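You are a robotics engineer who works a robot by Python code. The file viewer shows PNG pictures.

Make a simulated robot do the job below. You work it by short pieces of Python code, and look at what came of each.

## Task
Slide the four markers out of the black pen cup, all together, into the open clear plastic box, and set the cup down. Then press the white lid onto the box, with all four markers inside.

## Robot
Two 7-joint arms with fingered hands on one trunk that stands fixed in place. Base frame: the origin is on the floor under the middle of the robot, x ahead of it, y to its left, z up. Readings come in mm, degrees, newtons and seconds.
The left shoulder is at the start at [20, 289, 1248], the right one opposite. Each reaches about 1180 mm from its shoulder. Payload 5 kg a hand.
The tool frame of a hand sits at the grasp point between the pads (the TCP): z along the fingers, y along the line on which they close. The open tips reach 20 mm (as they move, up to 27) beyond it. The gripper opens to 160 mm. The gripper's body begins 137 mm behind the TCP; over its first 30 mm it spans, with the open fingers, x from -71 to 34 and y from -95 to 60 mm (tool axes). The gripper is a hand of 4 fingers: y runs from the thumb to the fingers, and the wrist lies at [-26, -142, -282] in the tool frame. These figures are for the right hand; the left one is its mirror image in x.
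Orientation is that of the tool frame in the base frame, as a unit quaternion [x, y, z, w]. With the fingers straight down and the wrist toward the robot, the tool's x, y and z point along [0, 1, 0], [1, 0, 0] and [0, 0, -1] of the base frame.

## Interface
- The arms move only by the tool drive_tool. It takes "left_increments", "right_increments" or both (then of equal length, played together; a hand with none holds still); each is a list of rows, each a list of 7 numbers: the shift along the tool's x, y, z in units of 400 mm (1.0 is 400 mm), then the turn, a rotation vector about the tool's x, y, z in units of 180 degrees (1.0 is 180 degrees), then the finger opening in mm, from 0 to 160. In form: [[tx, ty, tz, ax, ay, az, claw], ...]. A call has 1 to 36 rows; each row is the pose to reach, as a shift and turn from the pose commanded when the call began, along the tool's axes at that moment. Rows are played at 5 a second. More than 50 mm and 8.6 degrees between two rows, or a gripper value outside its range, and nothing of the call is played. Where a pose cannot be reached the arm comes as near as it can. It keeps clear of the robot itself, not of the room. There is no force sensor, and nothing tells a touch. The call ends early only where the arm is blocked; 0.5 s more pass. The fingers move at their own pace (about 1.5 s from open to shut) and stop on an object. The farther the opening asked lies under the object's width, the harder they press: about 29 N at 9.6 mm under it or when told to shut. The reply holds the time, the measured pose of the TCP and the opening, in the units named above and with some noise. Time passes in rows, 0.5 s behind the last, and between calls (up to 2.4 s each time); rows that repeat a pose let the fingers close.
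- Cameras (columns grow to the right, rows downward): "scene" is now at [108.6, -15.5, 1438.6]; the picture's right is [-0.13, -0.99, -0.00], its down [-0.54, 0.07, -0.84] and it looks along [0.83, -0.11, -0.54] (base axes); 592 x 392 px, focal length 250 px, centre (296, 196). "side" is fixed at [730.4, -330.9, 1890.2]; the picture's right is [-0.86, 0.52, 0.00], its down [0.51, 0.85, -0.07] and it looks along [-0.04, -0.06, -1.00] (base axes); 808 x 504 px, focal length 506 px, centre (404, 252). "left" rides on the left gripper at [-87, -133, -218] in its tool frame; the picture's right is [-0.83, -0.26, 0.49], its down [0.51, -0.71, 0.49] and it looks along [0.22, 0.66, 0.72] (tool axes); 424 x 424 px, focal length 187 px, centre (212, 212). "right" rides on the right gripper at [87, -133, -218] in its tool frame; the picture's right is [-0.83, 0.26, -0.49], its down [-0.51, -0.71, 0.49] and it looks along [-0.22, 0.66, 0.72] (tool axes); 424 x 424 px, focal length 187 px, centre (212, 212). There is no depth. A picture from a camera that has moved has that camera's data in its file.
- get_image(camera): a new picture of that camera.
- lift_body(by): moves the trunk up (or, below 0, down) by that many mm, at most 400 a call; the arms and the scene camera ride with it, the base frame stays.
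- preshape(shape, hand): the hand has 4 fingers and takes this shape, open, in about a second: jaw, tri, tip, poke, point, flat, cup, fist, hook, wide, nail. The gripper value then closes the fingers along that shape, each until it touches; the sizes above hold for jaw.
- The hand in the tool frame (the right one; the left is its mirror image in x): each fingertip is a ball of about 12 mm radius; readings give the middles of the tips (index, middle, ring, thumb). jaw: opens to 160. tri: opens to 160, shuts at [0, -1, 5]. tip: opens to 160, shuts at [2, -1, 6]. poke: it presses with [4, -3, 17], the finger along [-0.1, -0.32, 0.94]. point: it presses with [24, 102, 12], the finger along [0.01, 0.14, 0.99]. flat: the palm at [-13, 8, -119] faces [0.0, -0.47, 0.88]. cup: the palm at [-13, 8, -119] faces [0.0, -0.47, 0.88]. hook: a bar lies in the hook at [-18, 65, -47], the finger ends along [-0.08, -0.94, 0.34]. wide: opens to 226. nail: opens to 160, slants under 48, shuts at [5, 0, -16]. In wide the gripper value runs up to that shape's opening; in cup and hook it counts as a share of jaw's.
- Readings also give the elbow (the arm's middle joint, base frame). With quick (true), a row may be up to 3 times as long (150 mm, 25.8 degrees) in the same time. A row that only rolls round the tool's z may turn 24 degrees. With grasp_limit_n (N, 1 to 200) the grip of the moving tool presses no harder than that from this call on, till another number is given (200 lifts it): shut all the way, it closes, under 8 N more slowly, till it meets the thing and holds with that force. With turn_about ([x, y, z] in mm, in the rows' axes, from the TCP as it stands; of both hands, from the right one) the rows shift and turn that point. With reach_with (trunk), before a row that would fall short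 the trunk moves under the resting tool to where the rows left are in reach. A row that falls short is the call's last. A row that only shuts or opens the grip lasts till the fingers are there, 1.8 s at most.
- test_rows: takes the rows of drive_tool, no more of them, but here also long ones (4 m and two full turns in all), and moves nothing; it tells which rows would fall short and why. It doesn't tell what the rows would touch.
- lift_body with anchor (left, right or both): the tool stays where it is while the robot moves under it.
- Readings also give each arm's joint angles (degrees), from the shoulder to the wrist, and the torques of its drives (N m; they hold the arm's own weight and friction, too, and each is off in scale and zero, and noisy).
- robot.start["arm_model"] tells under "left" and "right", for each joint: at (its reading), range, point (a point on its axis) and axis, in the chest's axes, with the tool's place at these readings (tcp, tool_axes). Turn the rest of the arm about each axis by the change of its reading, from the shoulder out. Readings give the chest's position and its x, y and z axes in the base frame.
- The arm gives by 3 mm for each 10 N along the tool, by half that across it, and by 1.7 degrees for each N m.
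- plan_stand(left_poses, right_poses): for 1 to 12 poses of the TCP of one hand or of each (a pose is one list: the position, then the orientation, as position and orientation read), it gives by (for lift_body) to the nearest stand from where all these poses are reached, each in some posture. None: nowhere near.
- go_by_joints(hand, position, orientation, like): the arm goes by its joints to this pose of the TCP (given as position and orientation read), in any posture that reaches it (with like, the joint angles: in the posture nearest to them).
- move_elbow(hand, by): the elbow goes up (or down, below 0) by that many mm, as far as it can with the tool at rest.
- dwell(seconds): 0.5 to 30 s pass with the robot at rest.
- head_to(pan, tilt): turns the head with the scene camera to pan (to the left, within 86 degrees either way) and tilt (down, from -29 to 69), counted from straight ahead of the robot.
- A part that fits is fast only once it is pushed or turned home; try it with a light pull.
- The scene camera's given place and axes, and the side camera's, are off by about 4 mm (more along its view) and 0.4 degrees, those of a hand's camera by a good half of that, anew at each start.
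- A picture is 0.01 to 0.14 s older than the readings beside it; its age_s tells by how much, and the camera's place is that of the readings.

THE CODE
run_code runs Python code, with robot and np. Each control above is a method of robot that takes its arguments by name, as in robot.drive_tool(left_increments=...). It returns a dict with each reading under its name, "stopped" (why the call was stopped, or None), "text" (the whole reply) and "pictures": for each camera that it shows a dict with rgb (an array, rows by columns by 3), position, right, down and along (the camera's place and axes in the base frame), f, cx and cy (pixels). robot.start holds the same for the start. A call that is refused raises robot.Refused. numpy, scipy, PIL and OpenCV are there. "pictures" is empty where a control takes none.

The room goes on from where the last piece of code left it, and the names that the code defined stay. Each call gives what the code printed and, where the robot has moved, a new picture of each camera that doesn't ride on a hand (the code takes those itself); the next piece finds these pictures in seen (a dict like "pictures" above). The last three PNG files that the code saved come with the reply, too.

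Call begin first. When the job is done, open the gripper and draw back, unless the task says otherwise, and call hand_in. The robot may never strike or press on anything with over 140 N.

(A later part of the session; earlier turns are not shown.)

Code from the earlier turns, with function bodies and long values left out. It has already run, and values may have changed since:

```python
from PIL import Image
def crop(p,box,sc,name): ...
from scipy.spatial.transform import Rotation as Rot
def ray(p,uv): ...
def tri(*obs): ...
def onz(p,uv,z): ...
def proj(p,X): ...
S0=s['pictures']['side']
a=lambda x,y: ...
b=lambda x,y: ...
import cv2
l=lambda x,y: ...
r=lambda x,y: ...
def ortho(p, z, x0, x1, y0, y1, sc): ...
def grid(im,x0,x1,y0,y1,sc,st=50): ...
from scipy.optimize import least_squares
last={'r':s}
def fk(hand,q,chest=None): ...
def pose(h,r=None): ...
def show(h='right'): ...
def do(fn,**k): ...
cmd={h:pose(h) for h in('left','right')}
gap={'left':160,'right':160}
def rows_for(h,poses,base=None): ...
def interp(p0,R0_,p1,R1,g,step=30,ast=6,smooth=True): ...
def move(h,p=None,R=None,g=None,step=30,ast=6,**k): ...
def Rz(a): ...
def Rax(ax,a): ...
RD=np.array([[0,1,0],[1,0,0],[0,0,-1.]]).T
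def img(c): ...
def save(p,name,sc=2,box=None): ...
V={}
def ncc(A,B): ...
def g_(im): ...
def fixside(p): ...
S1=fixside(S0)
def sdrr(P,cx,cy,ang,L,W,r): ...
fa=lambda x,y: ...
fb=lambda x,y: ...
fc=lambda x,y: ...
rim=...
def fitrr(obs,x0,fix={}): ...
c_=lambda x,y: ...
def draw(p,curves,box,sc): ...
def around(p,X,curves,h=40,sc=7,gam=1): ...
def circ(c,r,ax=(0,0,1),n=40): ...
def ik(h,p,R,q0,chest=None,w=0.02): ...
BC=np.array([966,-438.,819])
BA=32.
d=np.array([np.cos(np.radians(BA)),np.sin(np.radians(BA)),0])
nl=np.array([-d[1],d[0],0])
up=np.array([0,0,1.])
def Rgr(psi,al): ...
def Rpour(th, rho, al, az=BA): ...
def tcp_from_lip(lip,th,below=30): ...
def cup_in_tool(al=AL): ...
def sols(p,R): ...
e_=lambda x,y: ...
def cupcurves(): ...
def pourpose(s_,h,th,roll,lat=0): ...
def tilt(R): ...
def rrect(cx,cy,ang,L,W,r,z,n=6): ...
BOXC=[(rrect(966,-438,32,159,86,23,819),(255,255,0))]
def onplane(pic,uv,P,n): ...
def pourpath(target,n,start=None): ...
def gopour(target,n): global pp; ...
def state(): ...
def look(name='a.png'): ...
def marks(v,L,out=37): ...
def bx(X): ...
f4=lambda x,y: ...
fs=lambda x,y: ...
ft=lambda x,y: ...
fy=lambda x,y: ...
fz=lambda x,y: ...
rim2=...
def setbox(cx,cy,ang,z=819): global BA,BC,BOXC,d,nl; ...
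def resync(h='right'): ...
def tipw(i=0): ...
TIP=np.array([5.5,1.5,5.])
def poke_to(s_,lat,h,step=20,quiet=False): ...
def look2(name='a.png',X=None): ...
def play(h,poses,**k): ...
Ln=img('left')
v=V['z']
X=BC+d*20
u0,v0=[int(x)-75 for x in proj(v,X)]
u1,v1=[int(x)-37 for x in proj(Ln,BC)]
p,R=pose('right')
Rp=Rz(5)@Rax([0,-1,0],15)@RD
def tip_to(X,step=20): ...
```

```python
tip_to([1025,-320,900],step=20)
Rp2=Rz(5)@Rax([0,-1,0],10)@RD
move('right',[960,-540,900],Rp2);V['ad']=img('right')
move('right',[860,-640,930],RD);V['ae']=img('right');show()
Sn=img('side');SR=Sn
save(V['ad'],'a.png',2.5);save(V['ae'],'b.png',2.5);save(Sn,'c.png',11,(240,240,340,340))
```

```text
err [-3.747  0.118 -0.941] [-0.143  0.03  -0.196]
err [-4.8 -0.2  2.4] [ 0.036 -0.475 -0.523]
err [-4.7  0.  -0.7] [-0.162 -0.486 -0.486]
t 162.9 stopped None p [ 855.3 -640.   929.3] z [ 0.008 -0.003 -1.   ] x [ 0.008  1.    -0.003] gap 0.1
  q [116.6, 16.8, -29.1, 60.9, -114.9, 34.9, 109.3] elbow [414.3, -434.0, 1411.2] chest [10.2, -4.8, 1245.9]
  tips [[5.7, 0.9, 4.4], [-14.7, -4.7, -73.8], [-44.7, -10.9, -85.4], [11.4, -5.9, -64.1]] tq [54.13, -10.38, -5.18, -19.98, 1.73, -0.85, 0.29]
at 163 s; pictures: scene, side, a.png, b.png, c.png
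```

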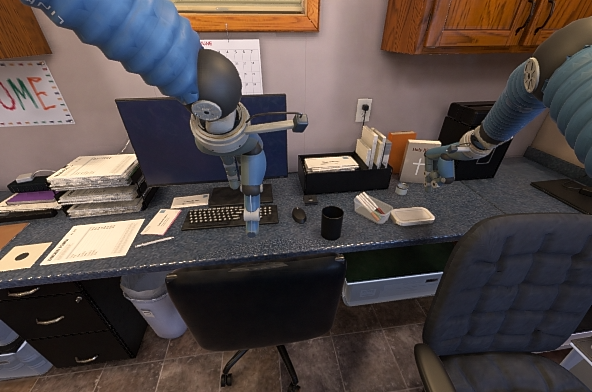

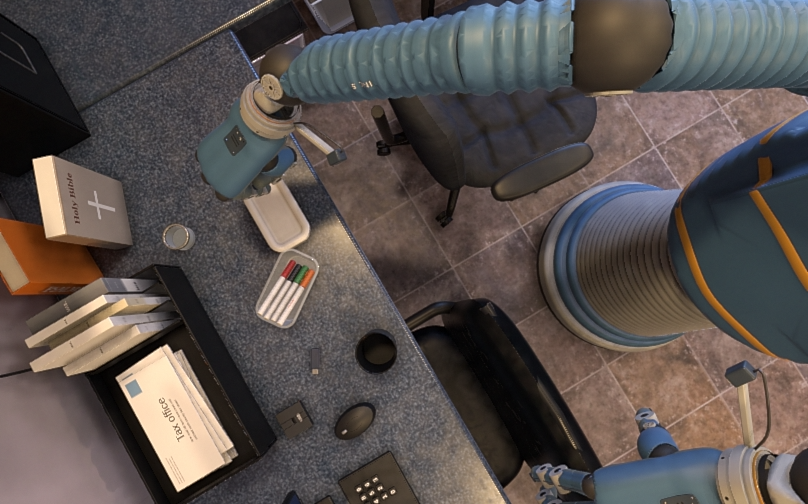

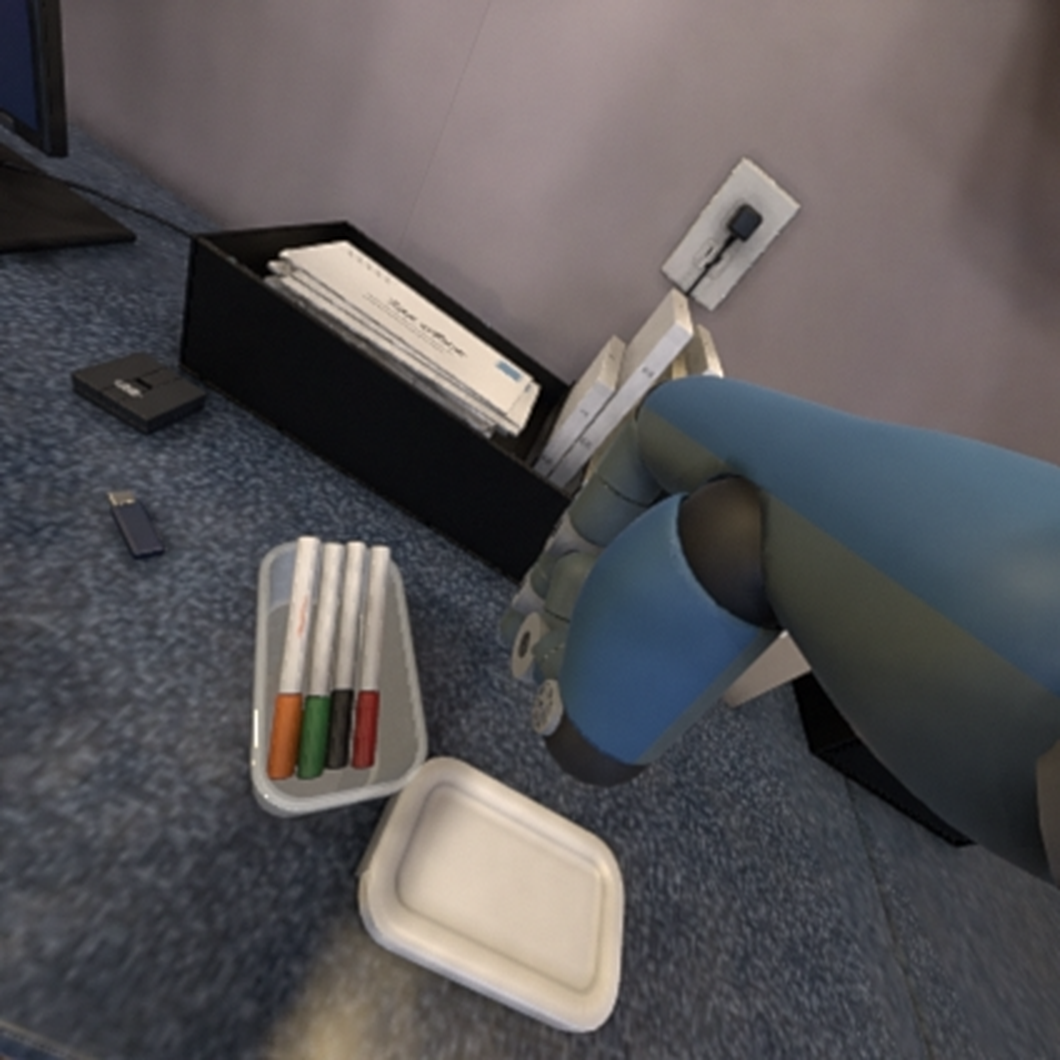

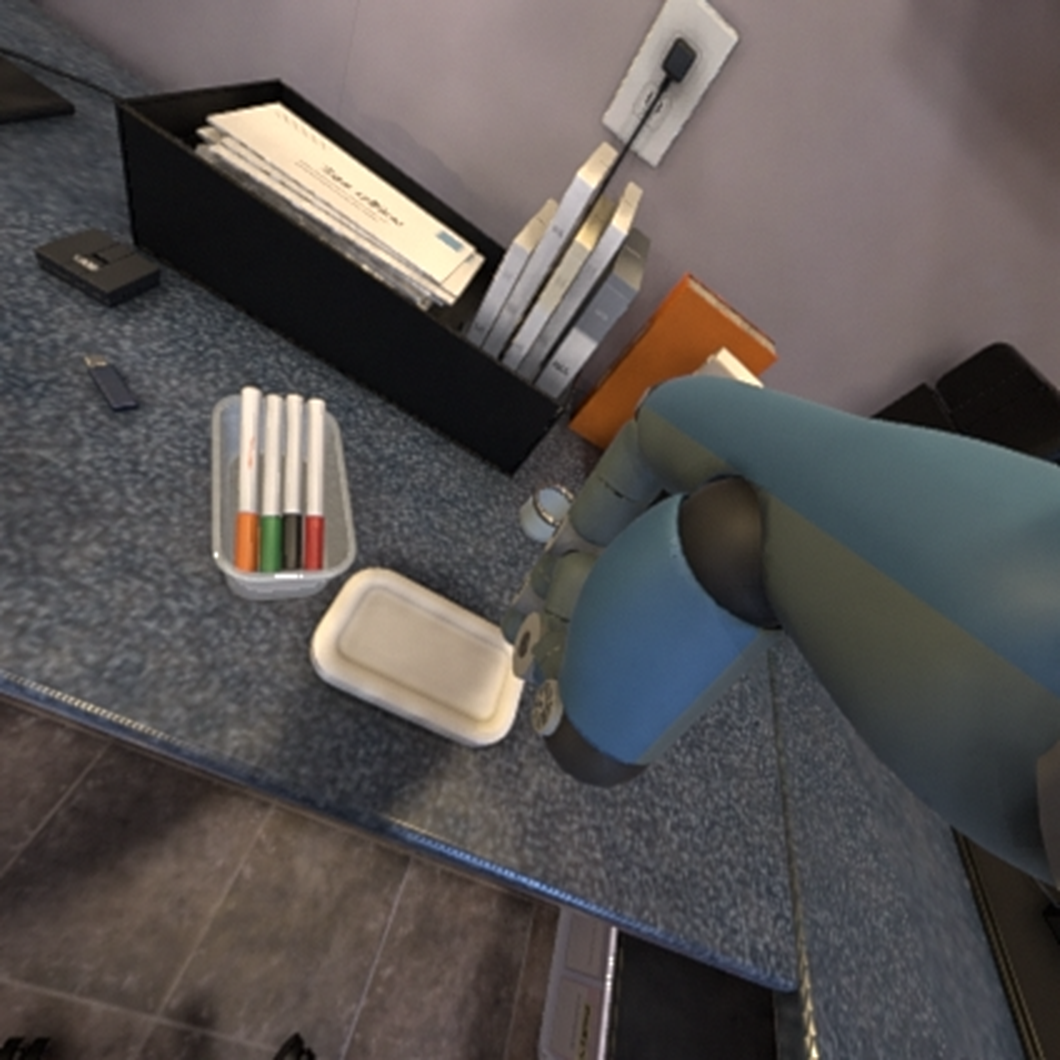

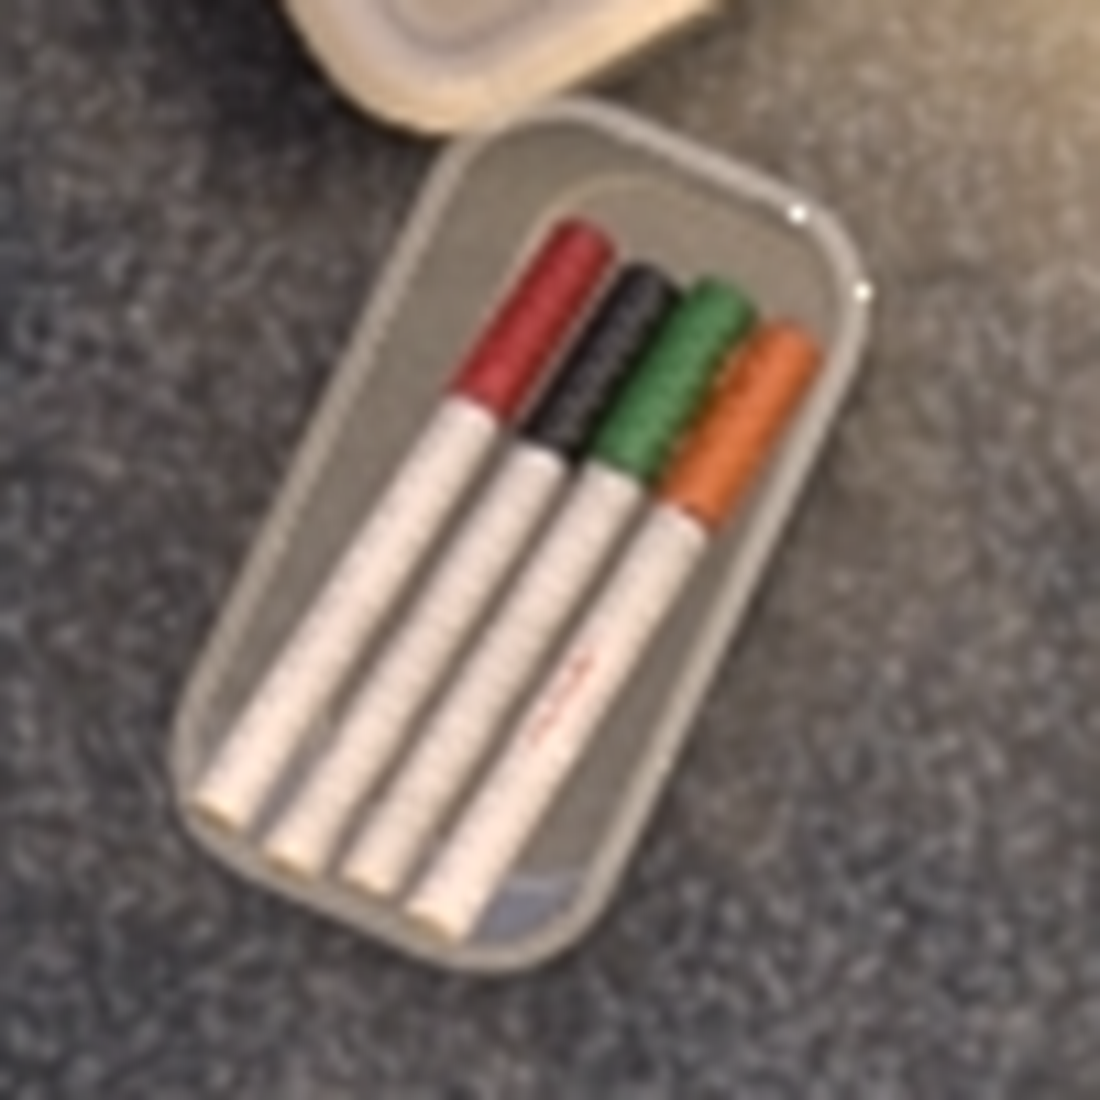

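```python
B=(780,1130,-760,-60,1.0)
SO=[g_(ortho(fixside(p_),760,*B)) for p_ in (S0,SR)]
M=[]
keys=['a','b','c','d','e','k','l','t','y','ab','ad','ae','z','j']
for k in keys:
    A=g_(ortho(V[k],760,*B));n=0
    for i in range(25,A.shape[0]-25,18):
        for j in range(25,A.shape[1]-25,18):
            X=np.array([B[1]-i,B[3]-j,760.]);
            if (X-V[k]['position'])@V[k]['along']<50: continue
            uv=proj(V[k],X)
            if not(15<uv[0]<409 and 15<uv[1]<409):continue
            T=A[i-16:i+16,j-16:j+16]
            if T.std()<1.5 or T.std()>14: continue
            m=cv2.matchTemplate(SO[0][i-24:i+24,j-24:j+24],T,cv2.TM_CCOEFF_NORMED);_,mx,_,(u,v)=cv2.minMaxLoc(m)
            if mx<0.8 or u in(0,16) or v in (0,16):continue
            du=(m[v,u-1]-m[v,u+1])/(2*(m[v,u-1]-2*m[v,u]+m[v,u+1]));dv=(m[v-1,u]-m[v+1,u])/(2*(m[v-1,u]-2*m[v,u]+m[v+1,u]))
            if min(-(m[v,u-1]-2*m[v,u]+m[v,u+1]),-(m[v-1,u]-2*m[v,u]+m[v+1,u]))<0.04: continue
            Y=X-[v+dv-8,u+du-8,0];M.append((k,uv,proj(S1,Y)));n+=1
    print(k,n,end='; ')
def corr(p,x):
    p=dict(p);A=np.c_[p['right'],p['down'],p['along']];U,_,Vt=np.linalg.svd(A);A=U@Vt
    p['position']=np.array(p['position'])+A@x[:3];A=A@Rot.from_rotvec(np.radians(x[3:6])).as_matrix()
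    p['right'],p['down'],p['along']=A.T;return p
def onzv(p,UV,z):
    D=p['along']+np.outer((UV[:,0]-p['cx'])/p['f'],p['right'])+np.outer((UV[:,1]-p['cy'])/p['f'],p['down']);return p['position']+D*((z-p['position'][2])/D[:,2])[:,None]
G={k:(np.array([m[1] for m in M if m[0]==k]),np.array([m[2] for m in M if m[0]==k])) for k in keys if sum(m[0]==k for m in M)>3}
def res(x,pr=True):
    out=[];Sc=corr(S0,x[6:12])
    for i,(k,(U1,U2)) in enumerate(G.items()):
        e=x[12+6*i:18+6*i];out.append((onzv(corr(V[k],x[:6]+e),U1,760.3)-onzv(Sc,U2,760.3))[:,:2].ravel()/1.0)
    if not pr:return out
    return np.concatenate(out+[x[:6]/[2.5,2.5,3,.25,.25,.25],x[6:12]/[4,4,8,.4,.4,.4],x[12:]/np.tile([1,1,1,.12,.12,.12],len(G))])
o=least_squares(res,np.zeros(12+6*len(G)),loss='soft_l1');XH,XS=o.x[:6],o.x[6:12];print('\n',XH,XS)
print({k:round(float(np.median(np.abs(e))),2) for k,e in zip(G,res(o.x,False))});print(o.x[12:].reshape(-1,6))
VC={k:corr(V[k],XH+o.x[12+6*i:18+6*i]) for i,k in enumerate(G)}
def fixside(p):return corr(p,XS)
def fixhand(p):return corr(p,XH)
S2=fixside(S0)
rimc=[(VC[k],U) for k,(_,U) in zip('abc',rim[:3])]+[(S2,rim[3][1])]
print('rim',fitrr(rimc,[965,-438,31,155,88,22,815]))
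print('rim2',fitrr([(VC['y'],rim2[0][1]),(S2,rim2[1][1])],[943,-452,32,159,86,23,819]))
```

```text
a 262; b 226; c 192; d 61; e 62; k 76; l 185; t 147; y 213; ab 212; ad 161; ae 193; z 187; j 165; 
 [-0.773  0.17   2.322 -0.189  0.103  0.091] [ 1.127 -0.813  4.538  0.482  0.16  -0.37 ]
{'a': 0.1, 'b': 0.09, 'c': 0.11, 'd': 0.06, 'e': 0.11, 'k': 0.1, 'l': 0.06, 't': 0.06, 'y': 0.08, 'ab': 0.08, 'ad': 0.09, 'ae': 0.08, 'z': 0.07, 'j': 0.07}
[[ 0.077 -0.503  0.412 -0.022 -0.012  0.013]
 [-0.663  0.176 -0.009 -0.046  0.002 -0.095]
 [ 0.298  0.268  1.099  0.069  0.042 -0.053]
 [-0.56  -0.175  0.12  -0.014 -0.023 -0.002]
 [-0.36  -0.252 -1.06   0.006 -0.049  0.028]
 [ 0.041 -0.573  0.652  0.098  0.043 -0.01 ]
 [ 0.271  0.1   -1.286 -0.038  0.007 -0.025]
 [ 0.16   0.704  0.564 -0.05  -0.011 -0.004]
 [-0.39   0.736 -0.529 -0.073 -0.024  0.012]
 [ 1.086 -0.15   0.457  0.051  0.017  0.008]
 [-0.161 -0.069  0.133  0.003  0.017  0.041]
 [-0.476 -0.712  0.051  0.011  0.003  0.056]
 [ 0.124  0.557 -0.734 -0.011 -0.04   0.047]
 [ 0.63   0.001 -0.087 -0.003  0.053 -0.01 ]]
rim (array([ 965.351, -439.507,   31.988,  157.121,   85.659,   23.339,  818.176]), np.float64(0.9426660147825717))
rim2 (array([ 943.908, -452.74 ,   32.252,  155.431,   86.035,   22.232,  819.03 ]), np.float64(0.379689278782351))
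at 163 s; pictures: none, as the robot has not moved
```

```python
save(V['ad'],'a.png',9,(85,205,185,335));save(V['ae'],'b.png',11,(70,145,160,245))
```

```text
at 163 s; pictures: a.png, b.png
```

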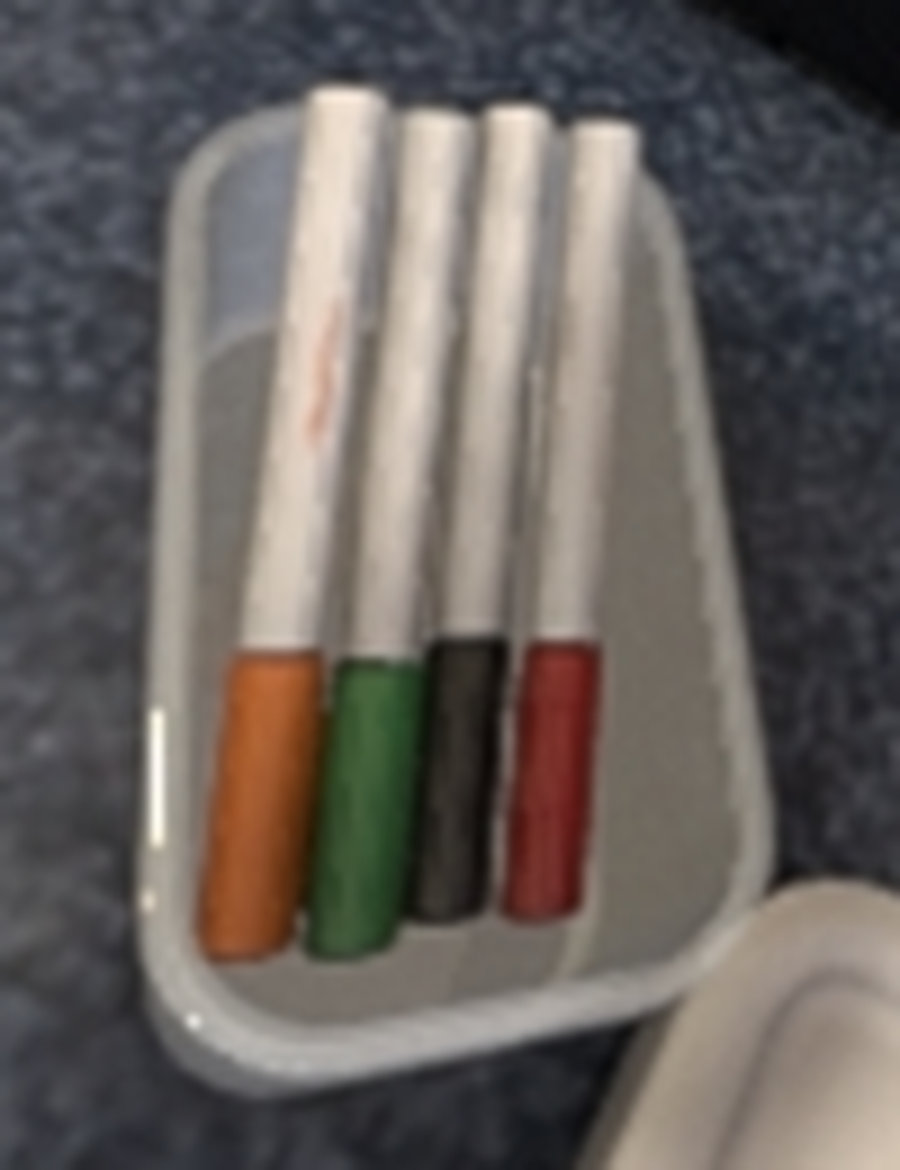

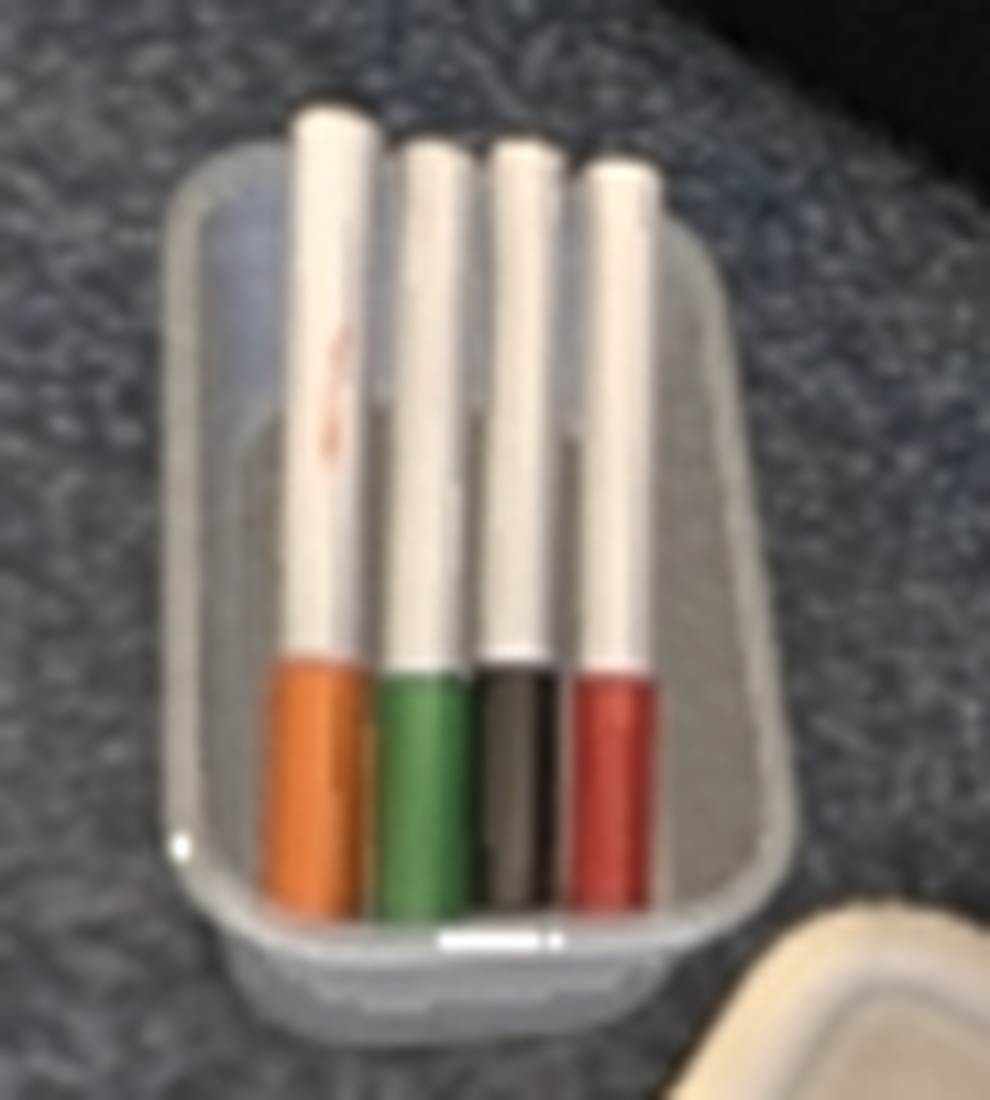

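```python
f1=lambda x,y:(85+x/9,205+y/9);f2=lambda x,y:(70+x/11,145+y/11);f3=lambda x,y:(240+x/11,240+y/11)
SRc=fixside(SR)
rim3=[(VC['ad'],[f1(*q) for q in [(290,118),(215,155),(187,230),(177,500),(165,780),(170,950),(230,1040),(320,1058),(480,1025),(650,985),(735,925),(757,840),(715,520),(672,250)]]),
(VC['ae'],[f2(*q) for q in [(270,157),(200,195),(181,300),(181,600),(185,840),(240,915),(340,942),(500,940),(660,928),(750,890),(778,820),(745,560),(712,290)]]),
(SRc,[f3(*q) for q in [(565,108),(480,140),(430,210),(310,460),(205,680),(183,760),(215,840),(350,912),(480,960),(580,925),(650,800),(760,560),(858,330),(845,255),(797,213),(670,150)]])]
xb,er=fitrr(rim3,[935,-460,29,157,86,23,819]);print(xb,er);setbox(*xb[:3])
for n,A,B_,C,A2,C2 in [('o',(350,90),(336,108),(440,918),(250,945),(792,338)),('g',(440,112),(438,143),(372,880),(352,945),(728,292)),('k',(520,106),(528,141),(298,850),(450,910),(655,275)),('r',(605,123),(622,160),(220,808),(543,908),(592,232))]:
    X,e1=tri((VC['ad'],f1(*A)),(VC['ae'],f2(*B_)),(SRc,f3(*C)));Y,e2=tri((VC['ad'],f1(*A2)),(SRc,f3(*C2)));print(n,bx(X),e1,bx(Y),e2,np.linalg.norm(X-Y))
flo2=[(VC['ad'],[f1(*q) for q in [(215,350),(260,328),(365,322),(590,880),(570,960)]]),(SRc,[f3(*q) for q in [(555,205),(600,182),(650,178),(510,280),(560,875),(520,882)]]),(VC['ae'],[f2(*q) for q in [(245,440),(380,400),(570,432),(235,600),(668,850)]])]
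for p_,U in flo2: print([bx(onz(p_,u,763))[:2] for u in U])
```

```text
[ 934.564 -459.004   34.803  156.422   85.547   23.169  817.846] 0.5586396478652577
o [69.2 21.1 19.7] [0.5, 0.8, 0.6] [-53.6  24.1 -40.6] [0.2, 0.2] 136.82749762336033
g [68.7  5.4 16. ] [0.3, 0.6, 0.9] [-56.6   9.5 -38.2] [0.2, 0.2] 136.6396371417218
k [69.  -8.4 19.7] [0.3, 0.7, 0.5] [-53.7  -5.4 -38.4] [0.0, 0.0] 135.7693912116033
r [ 68.  -24.5  19.2] [0.4, 0.3, 0.1] [-56.2 -19.9 -36.7] [0.2, 0.2] 136.2571261335557
[array([60.5, 28.6]), array([65.8, 20.7]), array([68. ,  0.9]), array([-48. , -34.9]), array([-60.7, -30.1])]
[array([-57.4, -33.5]), array([-65.4, -27.2]), array([-70.3, -18.4]), array([-40. , -35.2]), array([63.5, 25.3]), array([68. , 18.6])]
[array([54.1, 31.9]), array([66.4,  8.9]), array([ 62.2, -25.5]), array([17.7, 33.8]), array([-36. , -35.8])]
at 163 s; pictures: none, as the robot has not moved
```

```python
resync()
move('right',[880,-480,990],Rz(15)@Rax([0,-1,0],9)@RD)
do('preshape',shape='wide',hand='right');gap['right']=226
do('dwell',seconds=0.8);show()
p,R=cmd['right']
for w in (175,150,135):
    play('right',[(p,R,w)]*4);print(w,last['r']['right_finger_gap'],last['r']['right_fingertips'])
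Rs=Rz(BA)@Rax([0,-1,0],9)@RD
ps=interp(p,R,BC-d*5+nl*2.3+up*5,Rs,175)
print(robot.test_rows(right_increments=rows_for('right',ps))['text'])
```

```text
err [1.6 1.  1. ] [-0.437  0.026 -0.198]
t 166.9 stopped None p [ 881.7 -479.   990.9] z [ 0.153  0.036 -0.988] x [-0.258  0.966 -0.005] gap 225.2
  q [127.4, 15.3, -14.5, 74.2, -109.7, 28.5, 87.3] elbow [381.3, -415.3, 1484.7] chest [10.4, -2.8, 1248.5]
  tips [[11.2, 124.7, -21.0], [-20.1, 125.0, -19.9], [-47.6, 126.0, -26.1], [0.0, -127.0, -20.9]] tq [53.58, -10.35, 0.86, -21.83, 2.0, 0.4, 0.35]
175 174.6 [[10.8, 99.0, 1.0], [-18.8, 98.6, 2.4], [-48.3, 99.6, -4.2], [0.3, -100.1, -1.4]]
150 147.7 [[11.9, 86.7, 6.5], [-19.3, 88.3, 6.7], [-48.4, 88.9, 0.8], [0.0, -87.9, 3.0]]
135 133.2 [[9.2, 80.4, 6.5], [-17.8, 80.6, 6.6], [-49.5, 81.4, 1.2], [-0.3, -82.0, 3.6]]
every row is in reach
right fingertips at the last pose, as now bent (base frame): [[990.0, -405.0, 830.0], [1006.0, -429.0, 831.0], [1024.0, -453.0, 836.0], [864.0, -504.0, 807.0]]
at 171 s; pictures: scene, side
```

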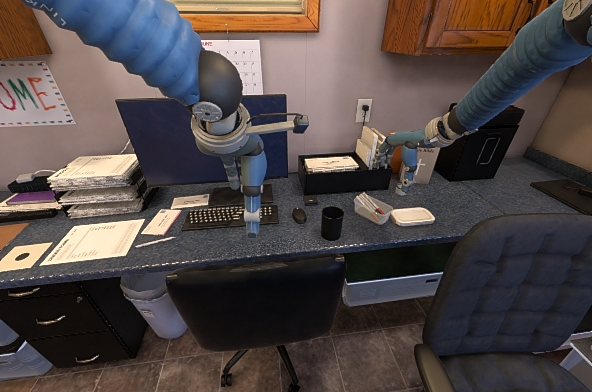

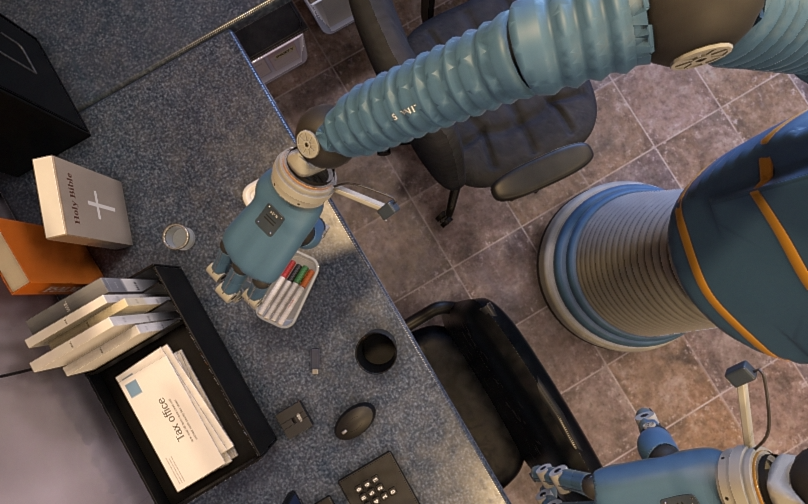

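```python
Rs=Rz(BA)@Rax([0,-1,0],10)@RD
def alltips(): return np.array([tipw(i) for i in range(4)])
def look3(name='a.png'):
    v=fixhand(img('right'));Sn=fixside(img('side'));Ln=img('left');cv=[(alltips(),(255,0,255))]
    Image.fromarray(np.hstack([around(v,BC,cv+BOXC,100,3),around(Sn,BC,cv+BOXC,60,5),around(Ln,BC,cv,37.5,8,.7)[:600]])).save(name)
    print([bx(t) for t in alltips()]);return v
def around(p,X,curves,h=40,sc=7,gam=1):
    u,v=proj(p,X);u=int(u-h);v=int(v-h);p=dict(p)
    if gam!=1:p['rgb']=(255*(p['rgb']/255.)**gam).astype(np.uint8)
    return draw(p,curves,(u,v,u+int(2*h),v+int(2*h)),sc)
tgt=BC-d*5.4+nl*2.3+up*12.8
move('right',tgt+up*60,Rs,172);show()
e=pose('right')[0]-(tgt+up*60)
move('right',tgt-e*[1,1,0]+up*4,Rs,172,step=10);show()
V['af']=look3()
```

```text
err [ 1.283  0.698 -0.3  ] [-0.201  0.417 -0.036]
t 173.3 stopped None p [ 930.1 -459.5  891.5] z [ 0.135  0.096 -0.986] x [-0.57   0.821  0.001] gap 173.0
  q [105.1, 17.8, -12.5, 44.1, -114.9, 48.7, 85.7] elbow [439.3, -434.5, 1330.0] chest [10.6, -3.3, 1248.6]
  tips [[11.2, 97.3, 1.6], [-19.1, 97.9, 3.4], [-49.3, 99.3, -2.6], [-0.3, -98.9, -1.3]] tq [59.96, -3.26, 0.99, -21.08, 3.06, 0.59, 0.33]
err [ 0.967  1.195 -0.1  ] [-0.104  0.109 -0.044]
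t 175.7 stopped None p [ 928.5 -459.7  835.7] z [ 0.141  0.097 -0.985] x [-0.57   0.822 -0.   ] gap 173.0
  q [100.4, 19.2, -8.9, 42.0, -114.5, 46.5, 82.7] elbow [439.9, -440.8, 1283.9] chest [10.2, -3.5, 1243.8]
  tips [[11.2, 97.3, 1.6], [-19.1, 97.9, 3.4], [-49.3, 99.3, -2.6], [-0.3, -98.9, -1.3]] tq [58.77, -3.18, 2.12, -20.88, 2.84, 0.81, 0.22]
[array([90.8, 14. , 31.8]), array([ 91.6, -16.3,  30.1]), array([ 92. , -46.5,  36.3]), array([-103. ,    2.7,    1.1])]
at 176 s; pictures: scene, side, a.png
```

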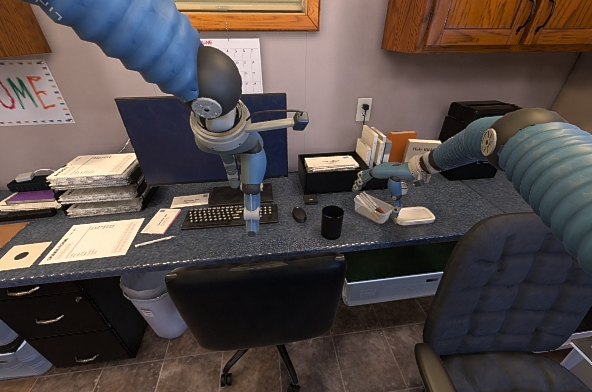

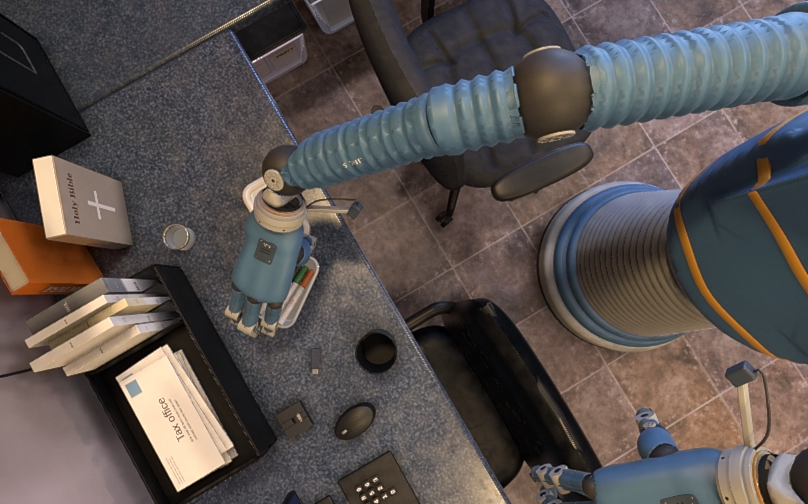

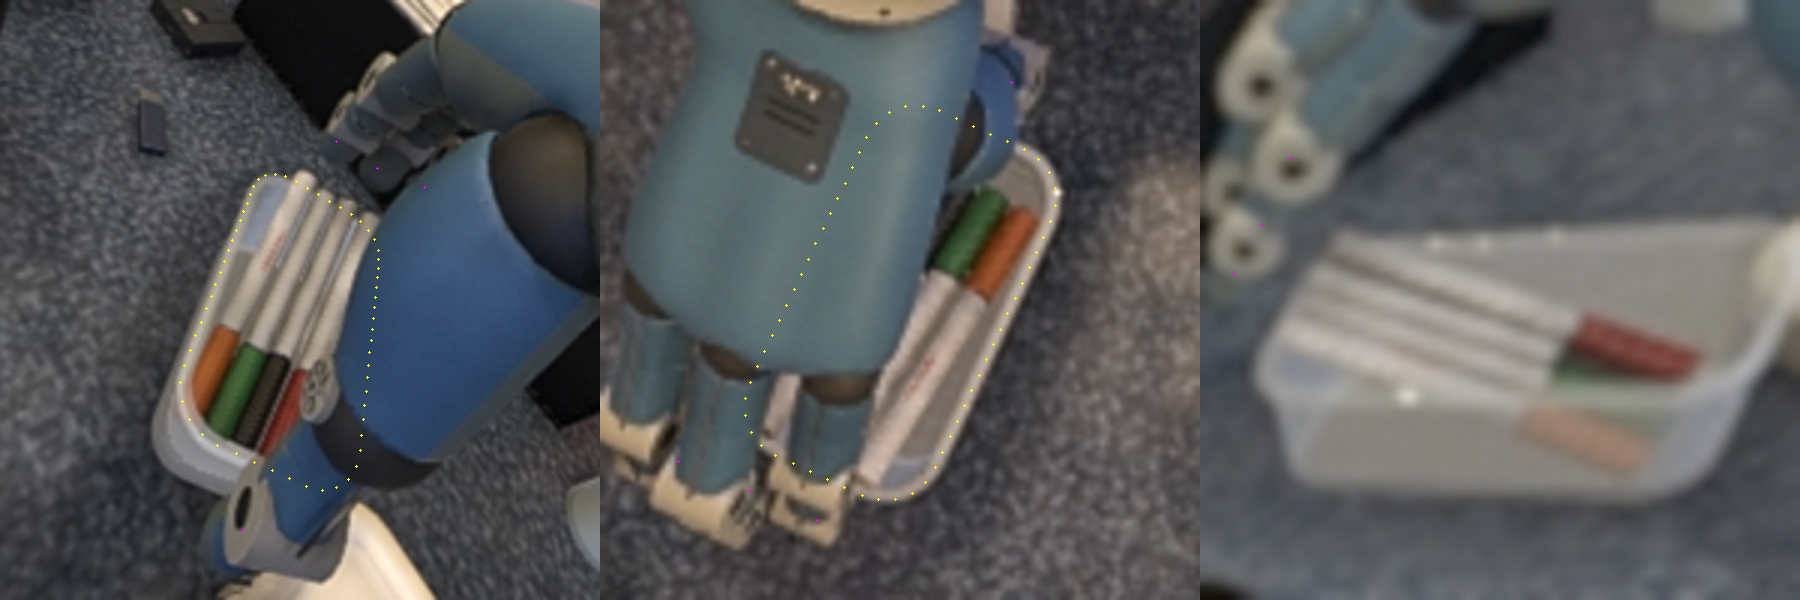

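```python
p,R=cmd['right'];p=p-up*4
play('right',[(p,R,165),(p,R,158),(p,R,158)],grasp_limit_n=4);V['ag']=look3('a.png')
play('right',[(p,R,152),(p,R,146),(p,R,140),(p,R,140),(p,R,140)]);print(last['r']['right_finger_gap']);V['ah']=look3('b.png')
```

```text
[array([85.6, 12.1, 22.6]), array([ 88. , -17. ,  23.3]), array([ 85.6, -45.3,  29.5]), array([-93.2,   3. ,  -4.6])]
147.9
[array([83.4, 13.6, 23.1]), array([ 83.7, -16.2,  23.6]), array([ 77.3, -45.6,  28.5]), array([-89. ,   2.6,  -5.4])]
at 184 s; pictures: scene, side, a.png, b.png
```

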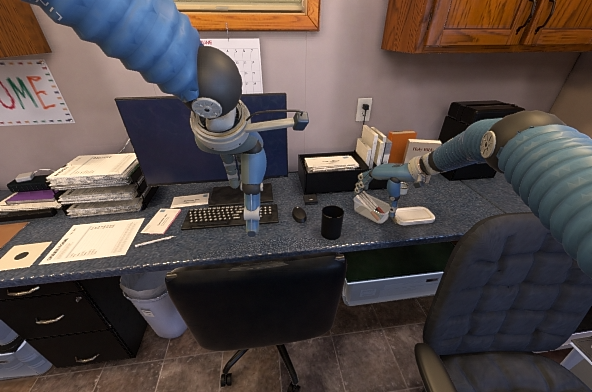

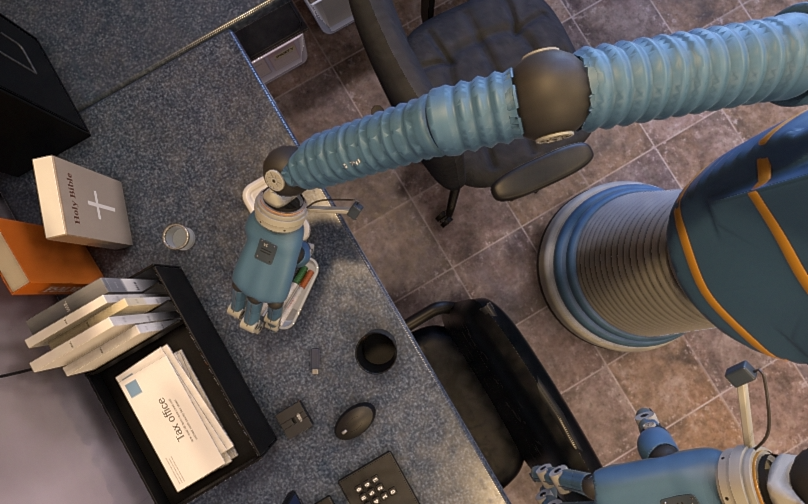

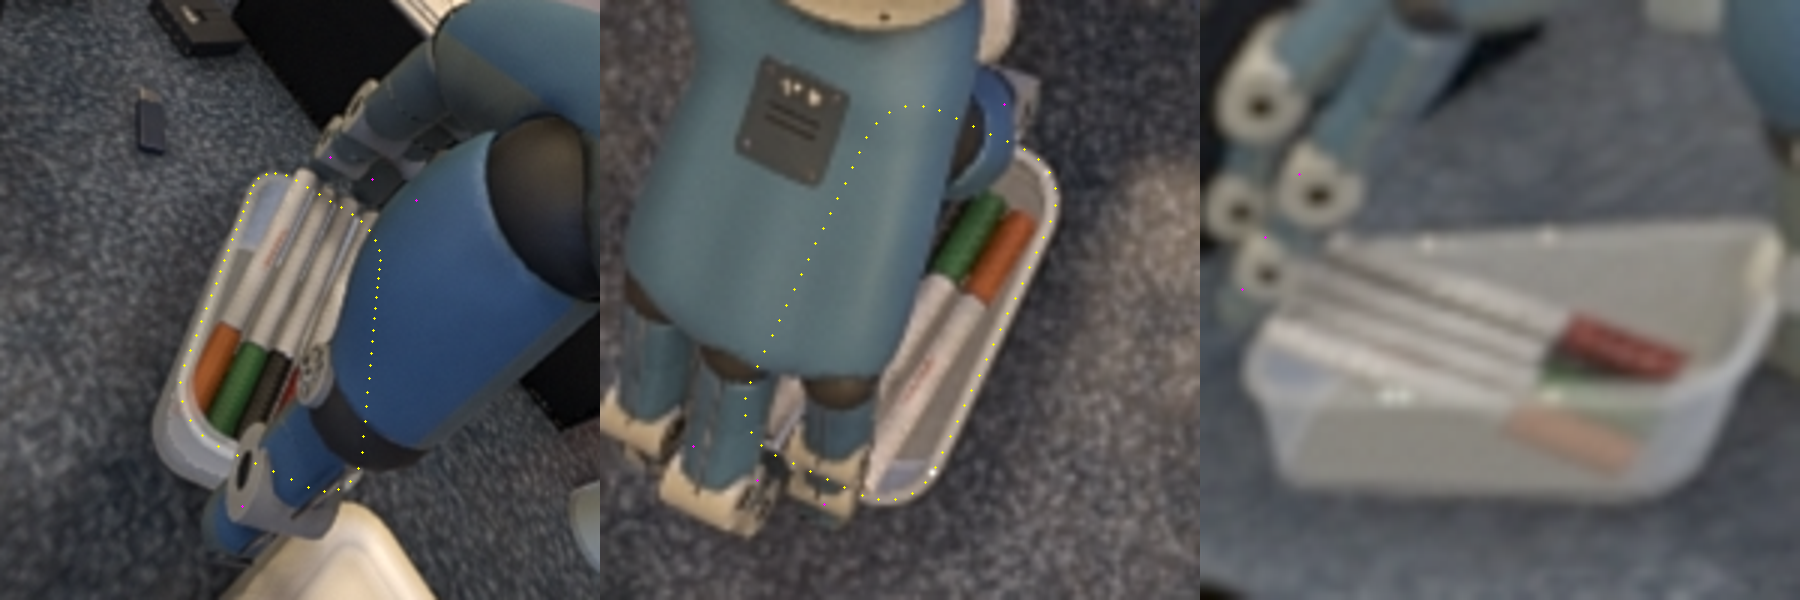

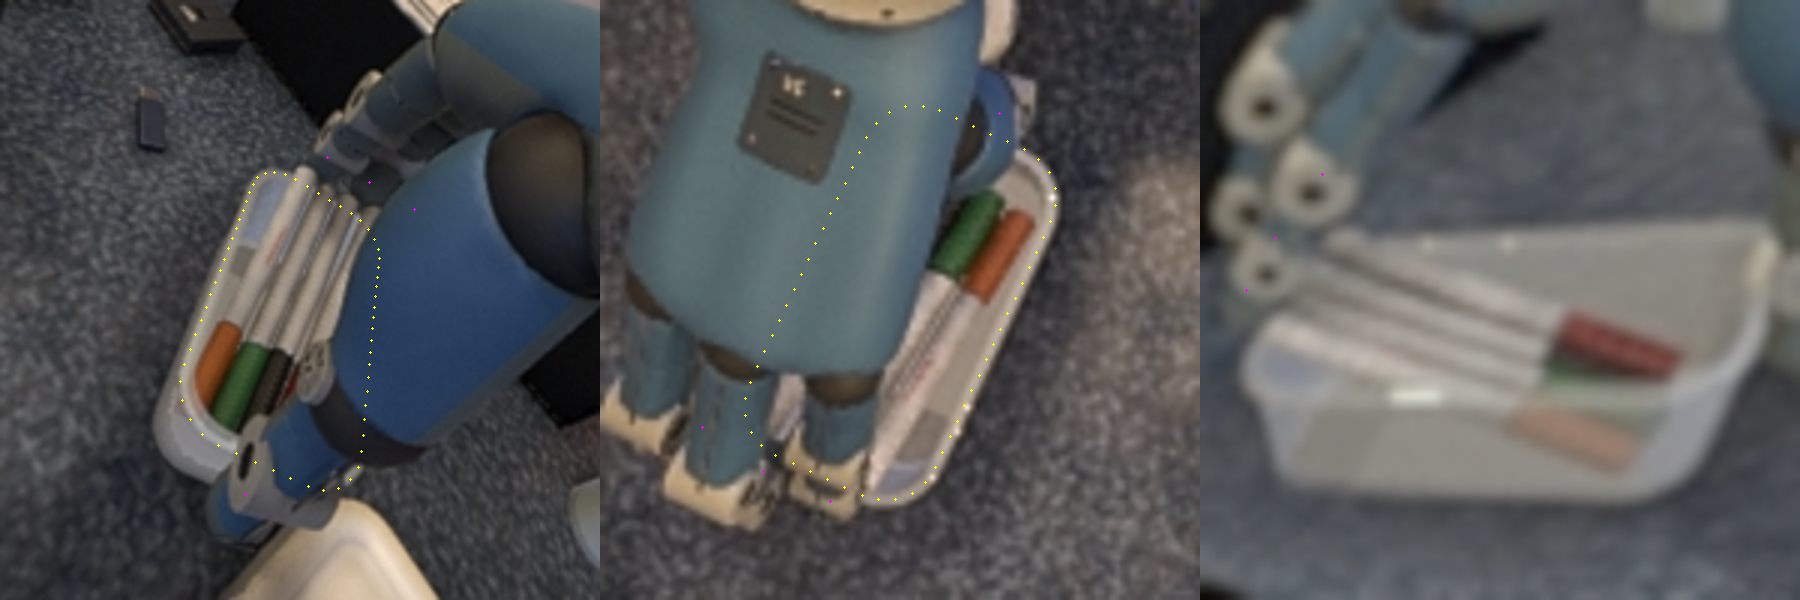

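```python
play('right',[(p,R,138)]*6,grasp_limit_n=8);print(last['r']['right_finger_gap']);V['ai']=look3('a.png')
Image.fromarray(np.hstack([draw(V[k],[],(110,185,220,330),5.5) for k in('ag','ah','ai')])).save('b.png')
```

```text
148.9
[array([81.1, 12.8, 21.7]), array([ 81.1, -17. ,  23.4]), array([ 75.3, -46.5,  27.4]), array([-91. ,   1.8,  -6.5])]
at 193 s; pictures: scene, side, a.png, b.png
```

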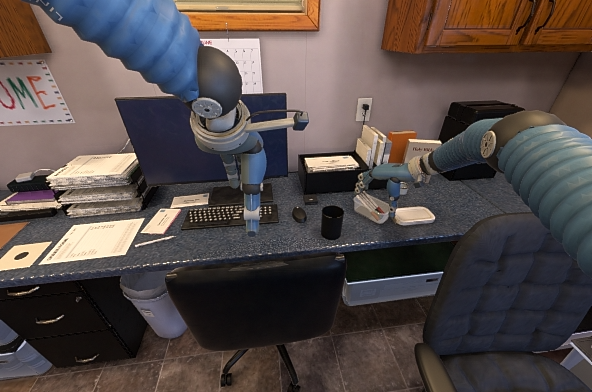

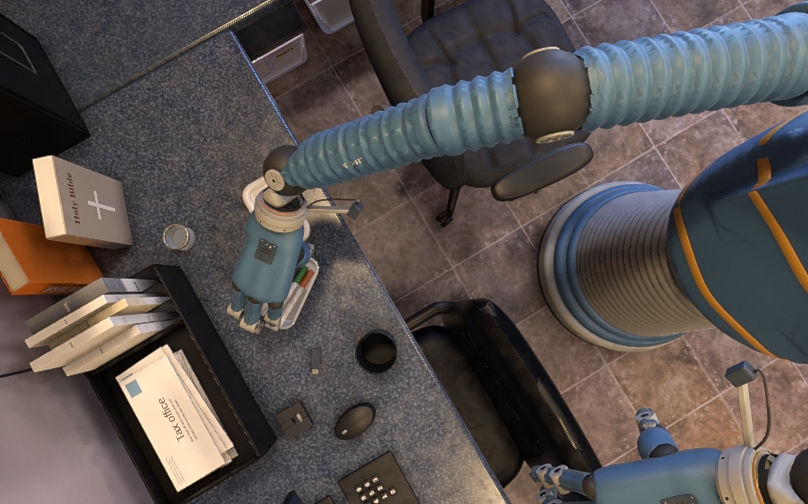

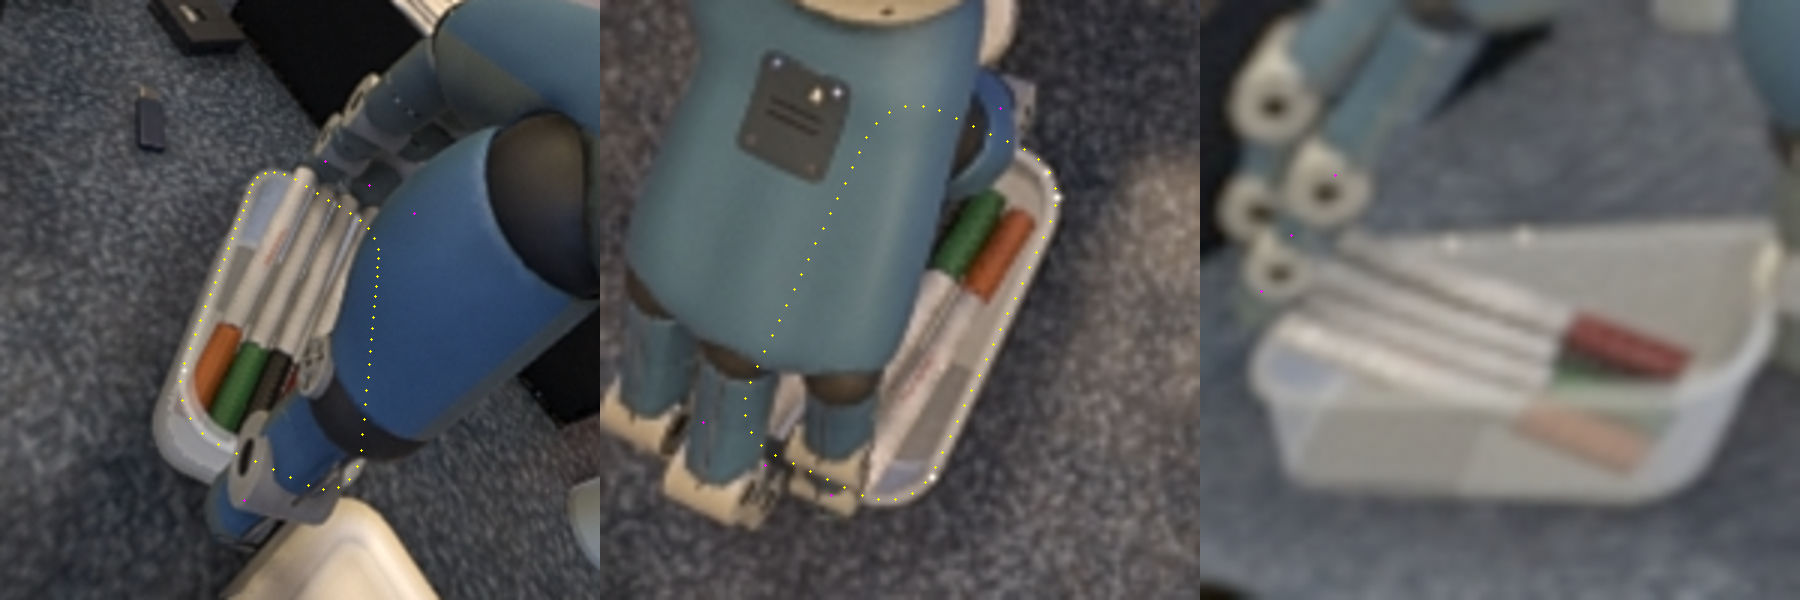

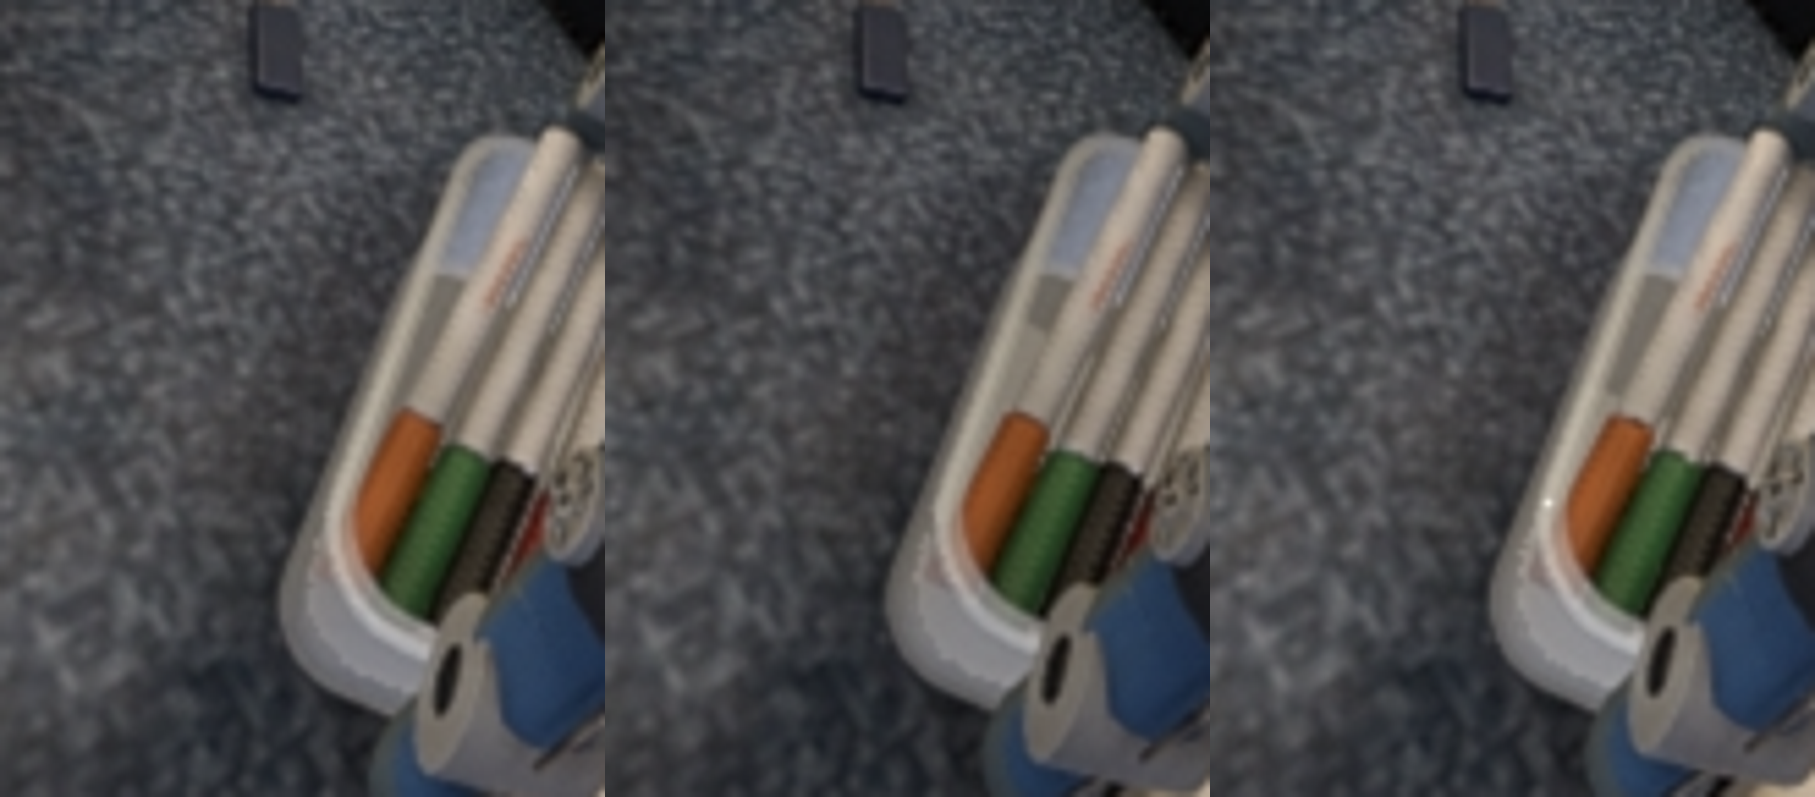

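```python
move('right',p+d*25+nl*22+up*1,R,138,step=6)
p,R=cmd['right']
play('right',[(p,R,156),(p,R,165),(p,R,175),(p,R,175)])
move('right',p+up*70,step=15)
V['aj']=fixhand(img('right'))
move('right',[900,-560,930],RD)
V['ak']=fixhand(img('right'));SRc=fixside(img('side'))
Image.fromarray(np.hstack([around(V['ak'],BC+d*25+nl*22,[],55,8),around(SRc,BC+d*25+nl*22,[],55,8)])).save('a.png')
print(proj(V['ak'],BC+d*25+nl*22)-55,proj(SRc,BC+d*25+nl*22)-55)
```

```text
err [ 0.895  1.661 -0.7  ] [ 0.102 -0.257 -0.101]
err [-0.705  1.561 -0.7  ] [-0.157  0.008 -0.053]
err [-0.3  2.4 -1.2] [0.162 0.    0.   ]
[ 73.892 164.615] [236.522 248.594]
at 205 s; pictures: scene, side, a.png
```

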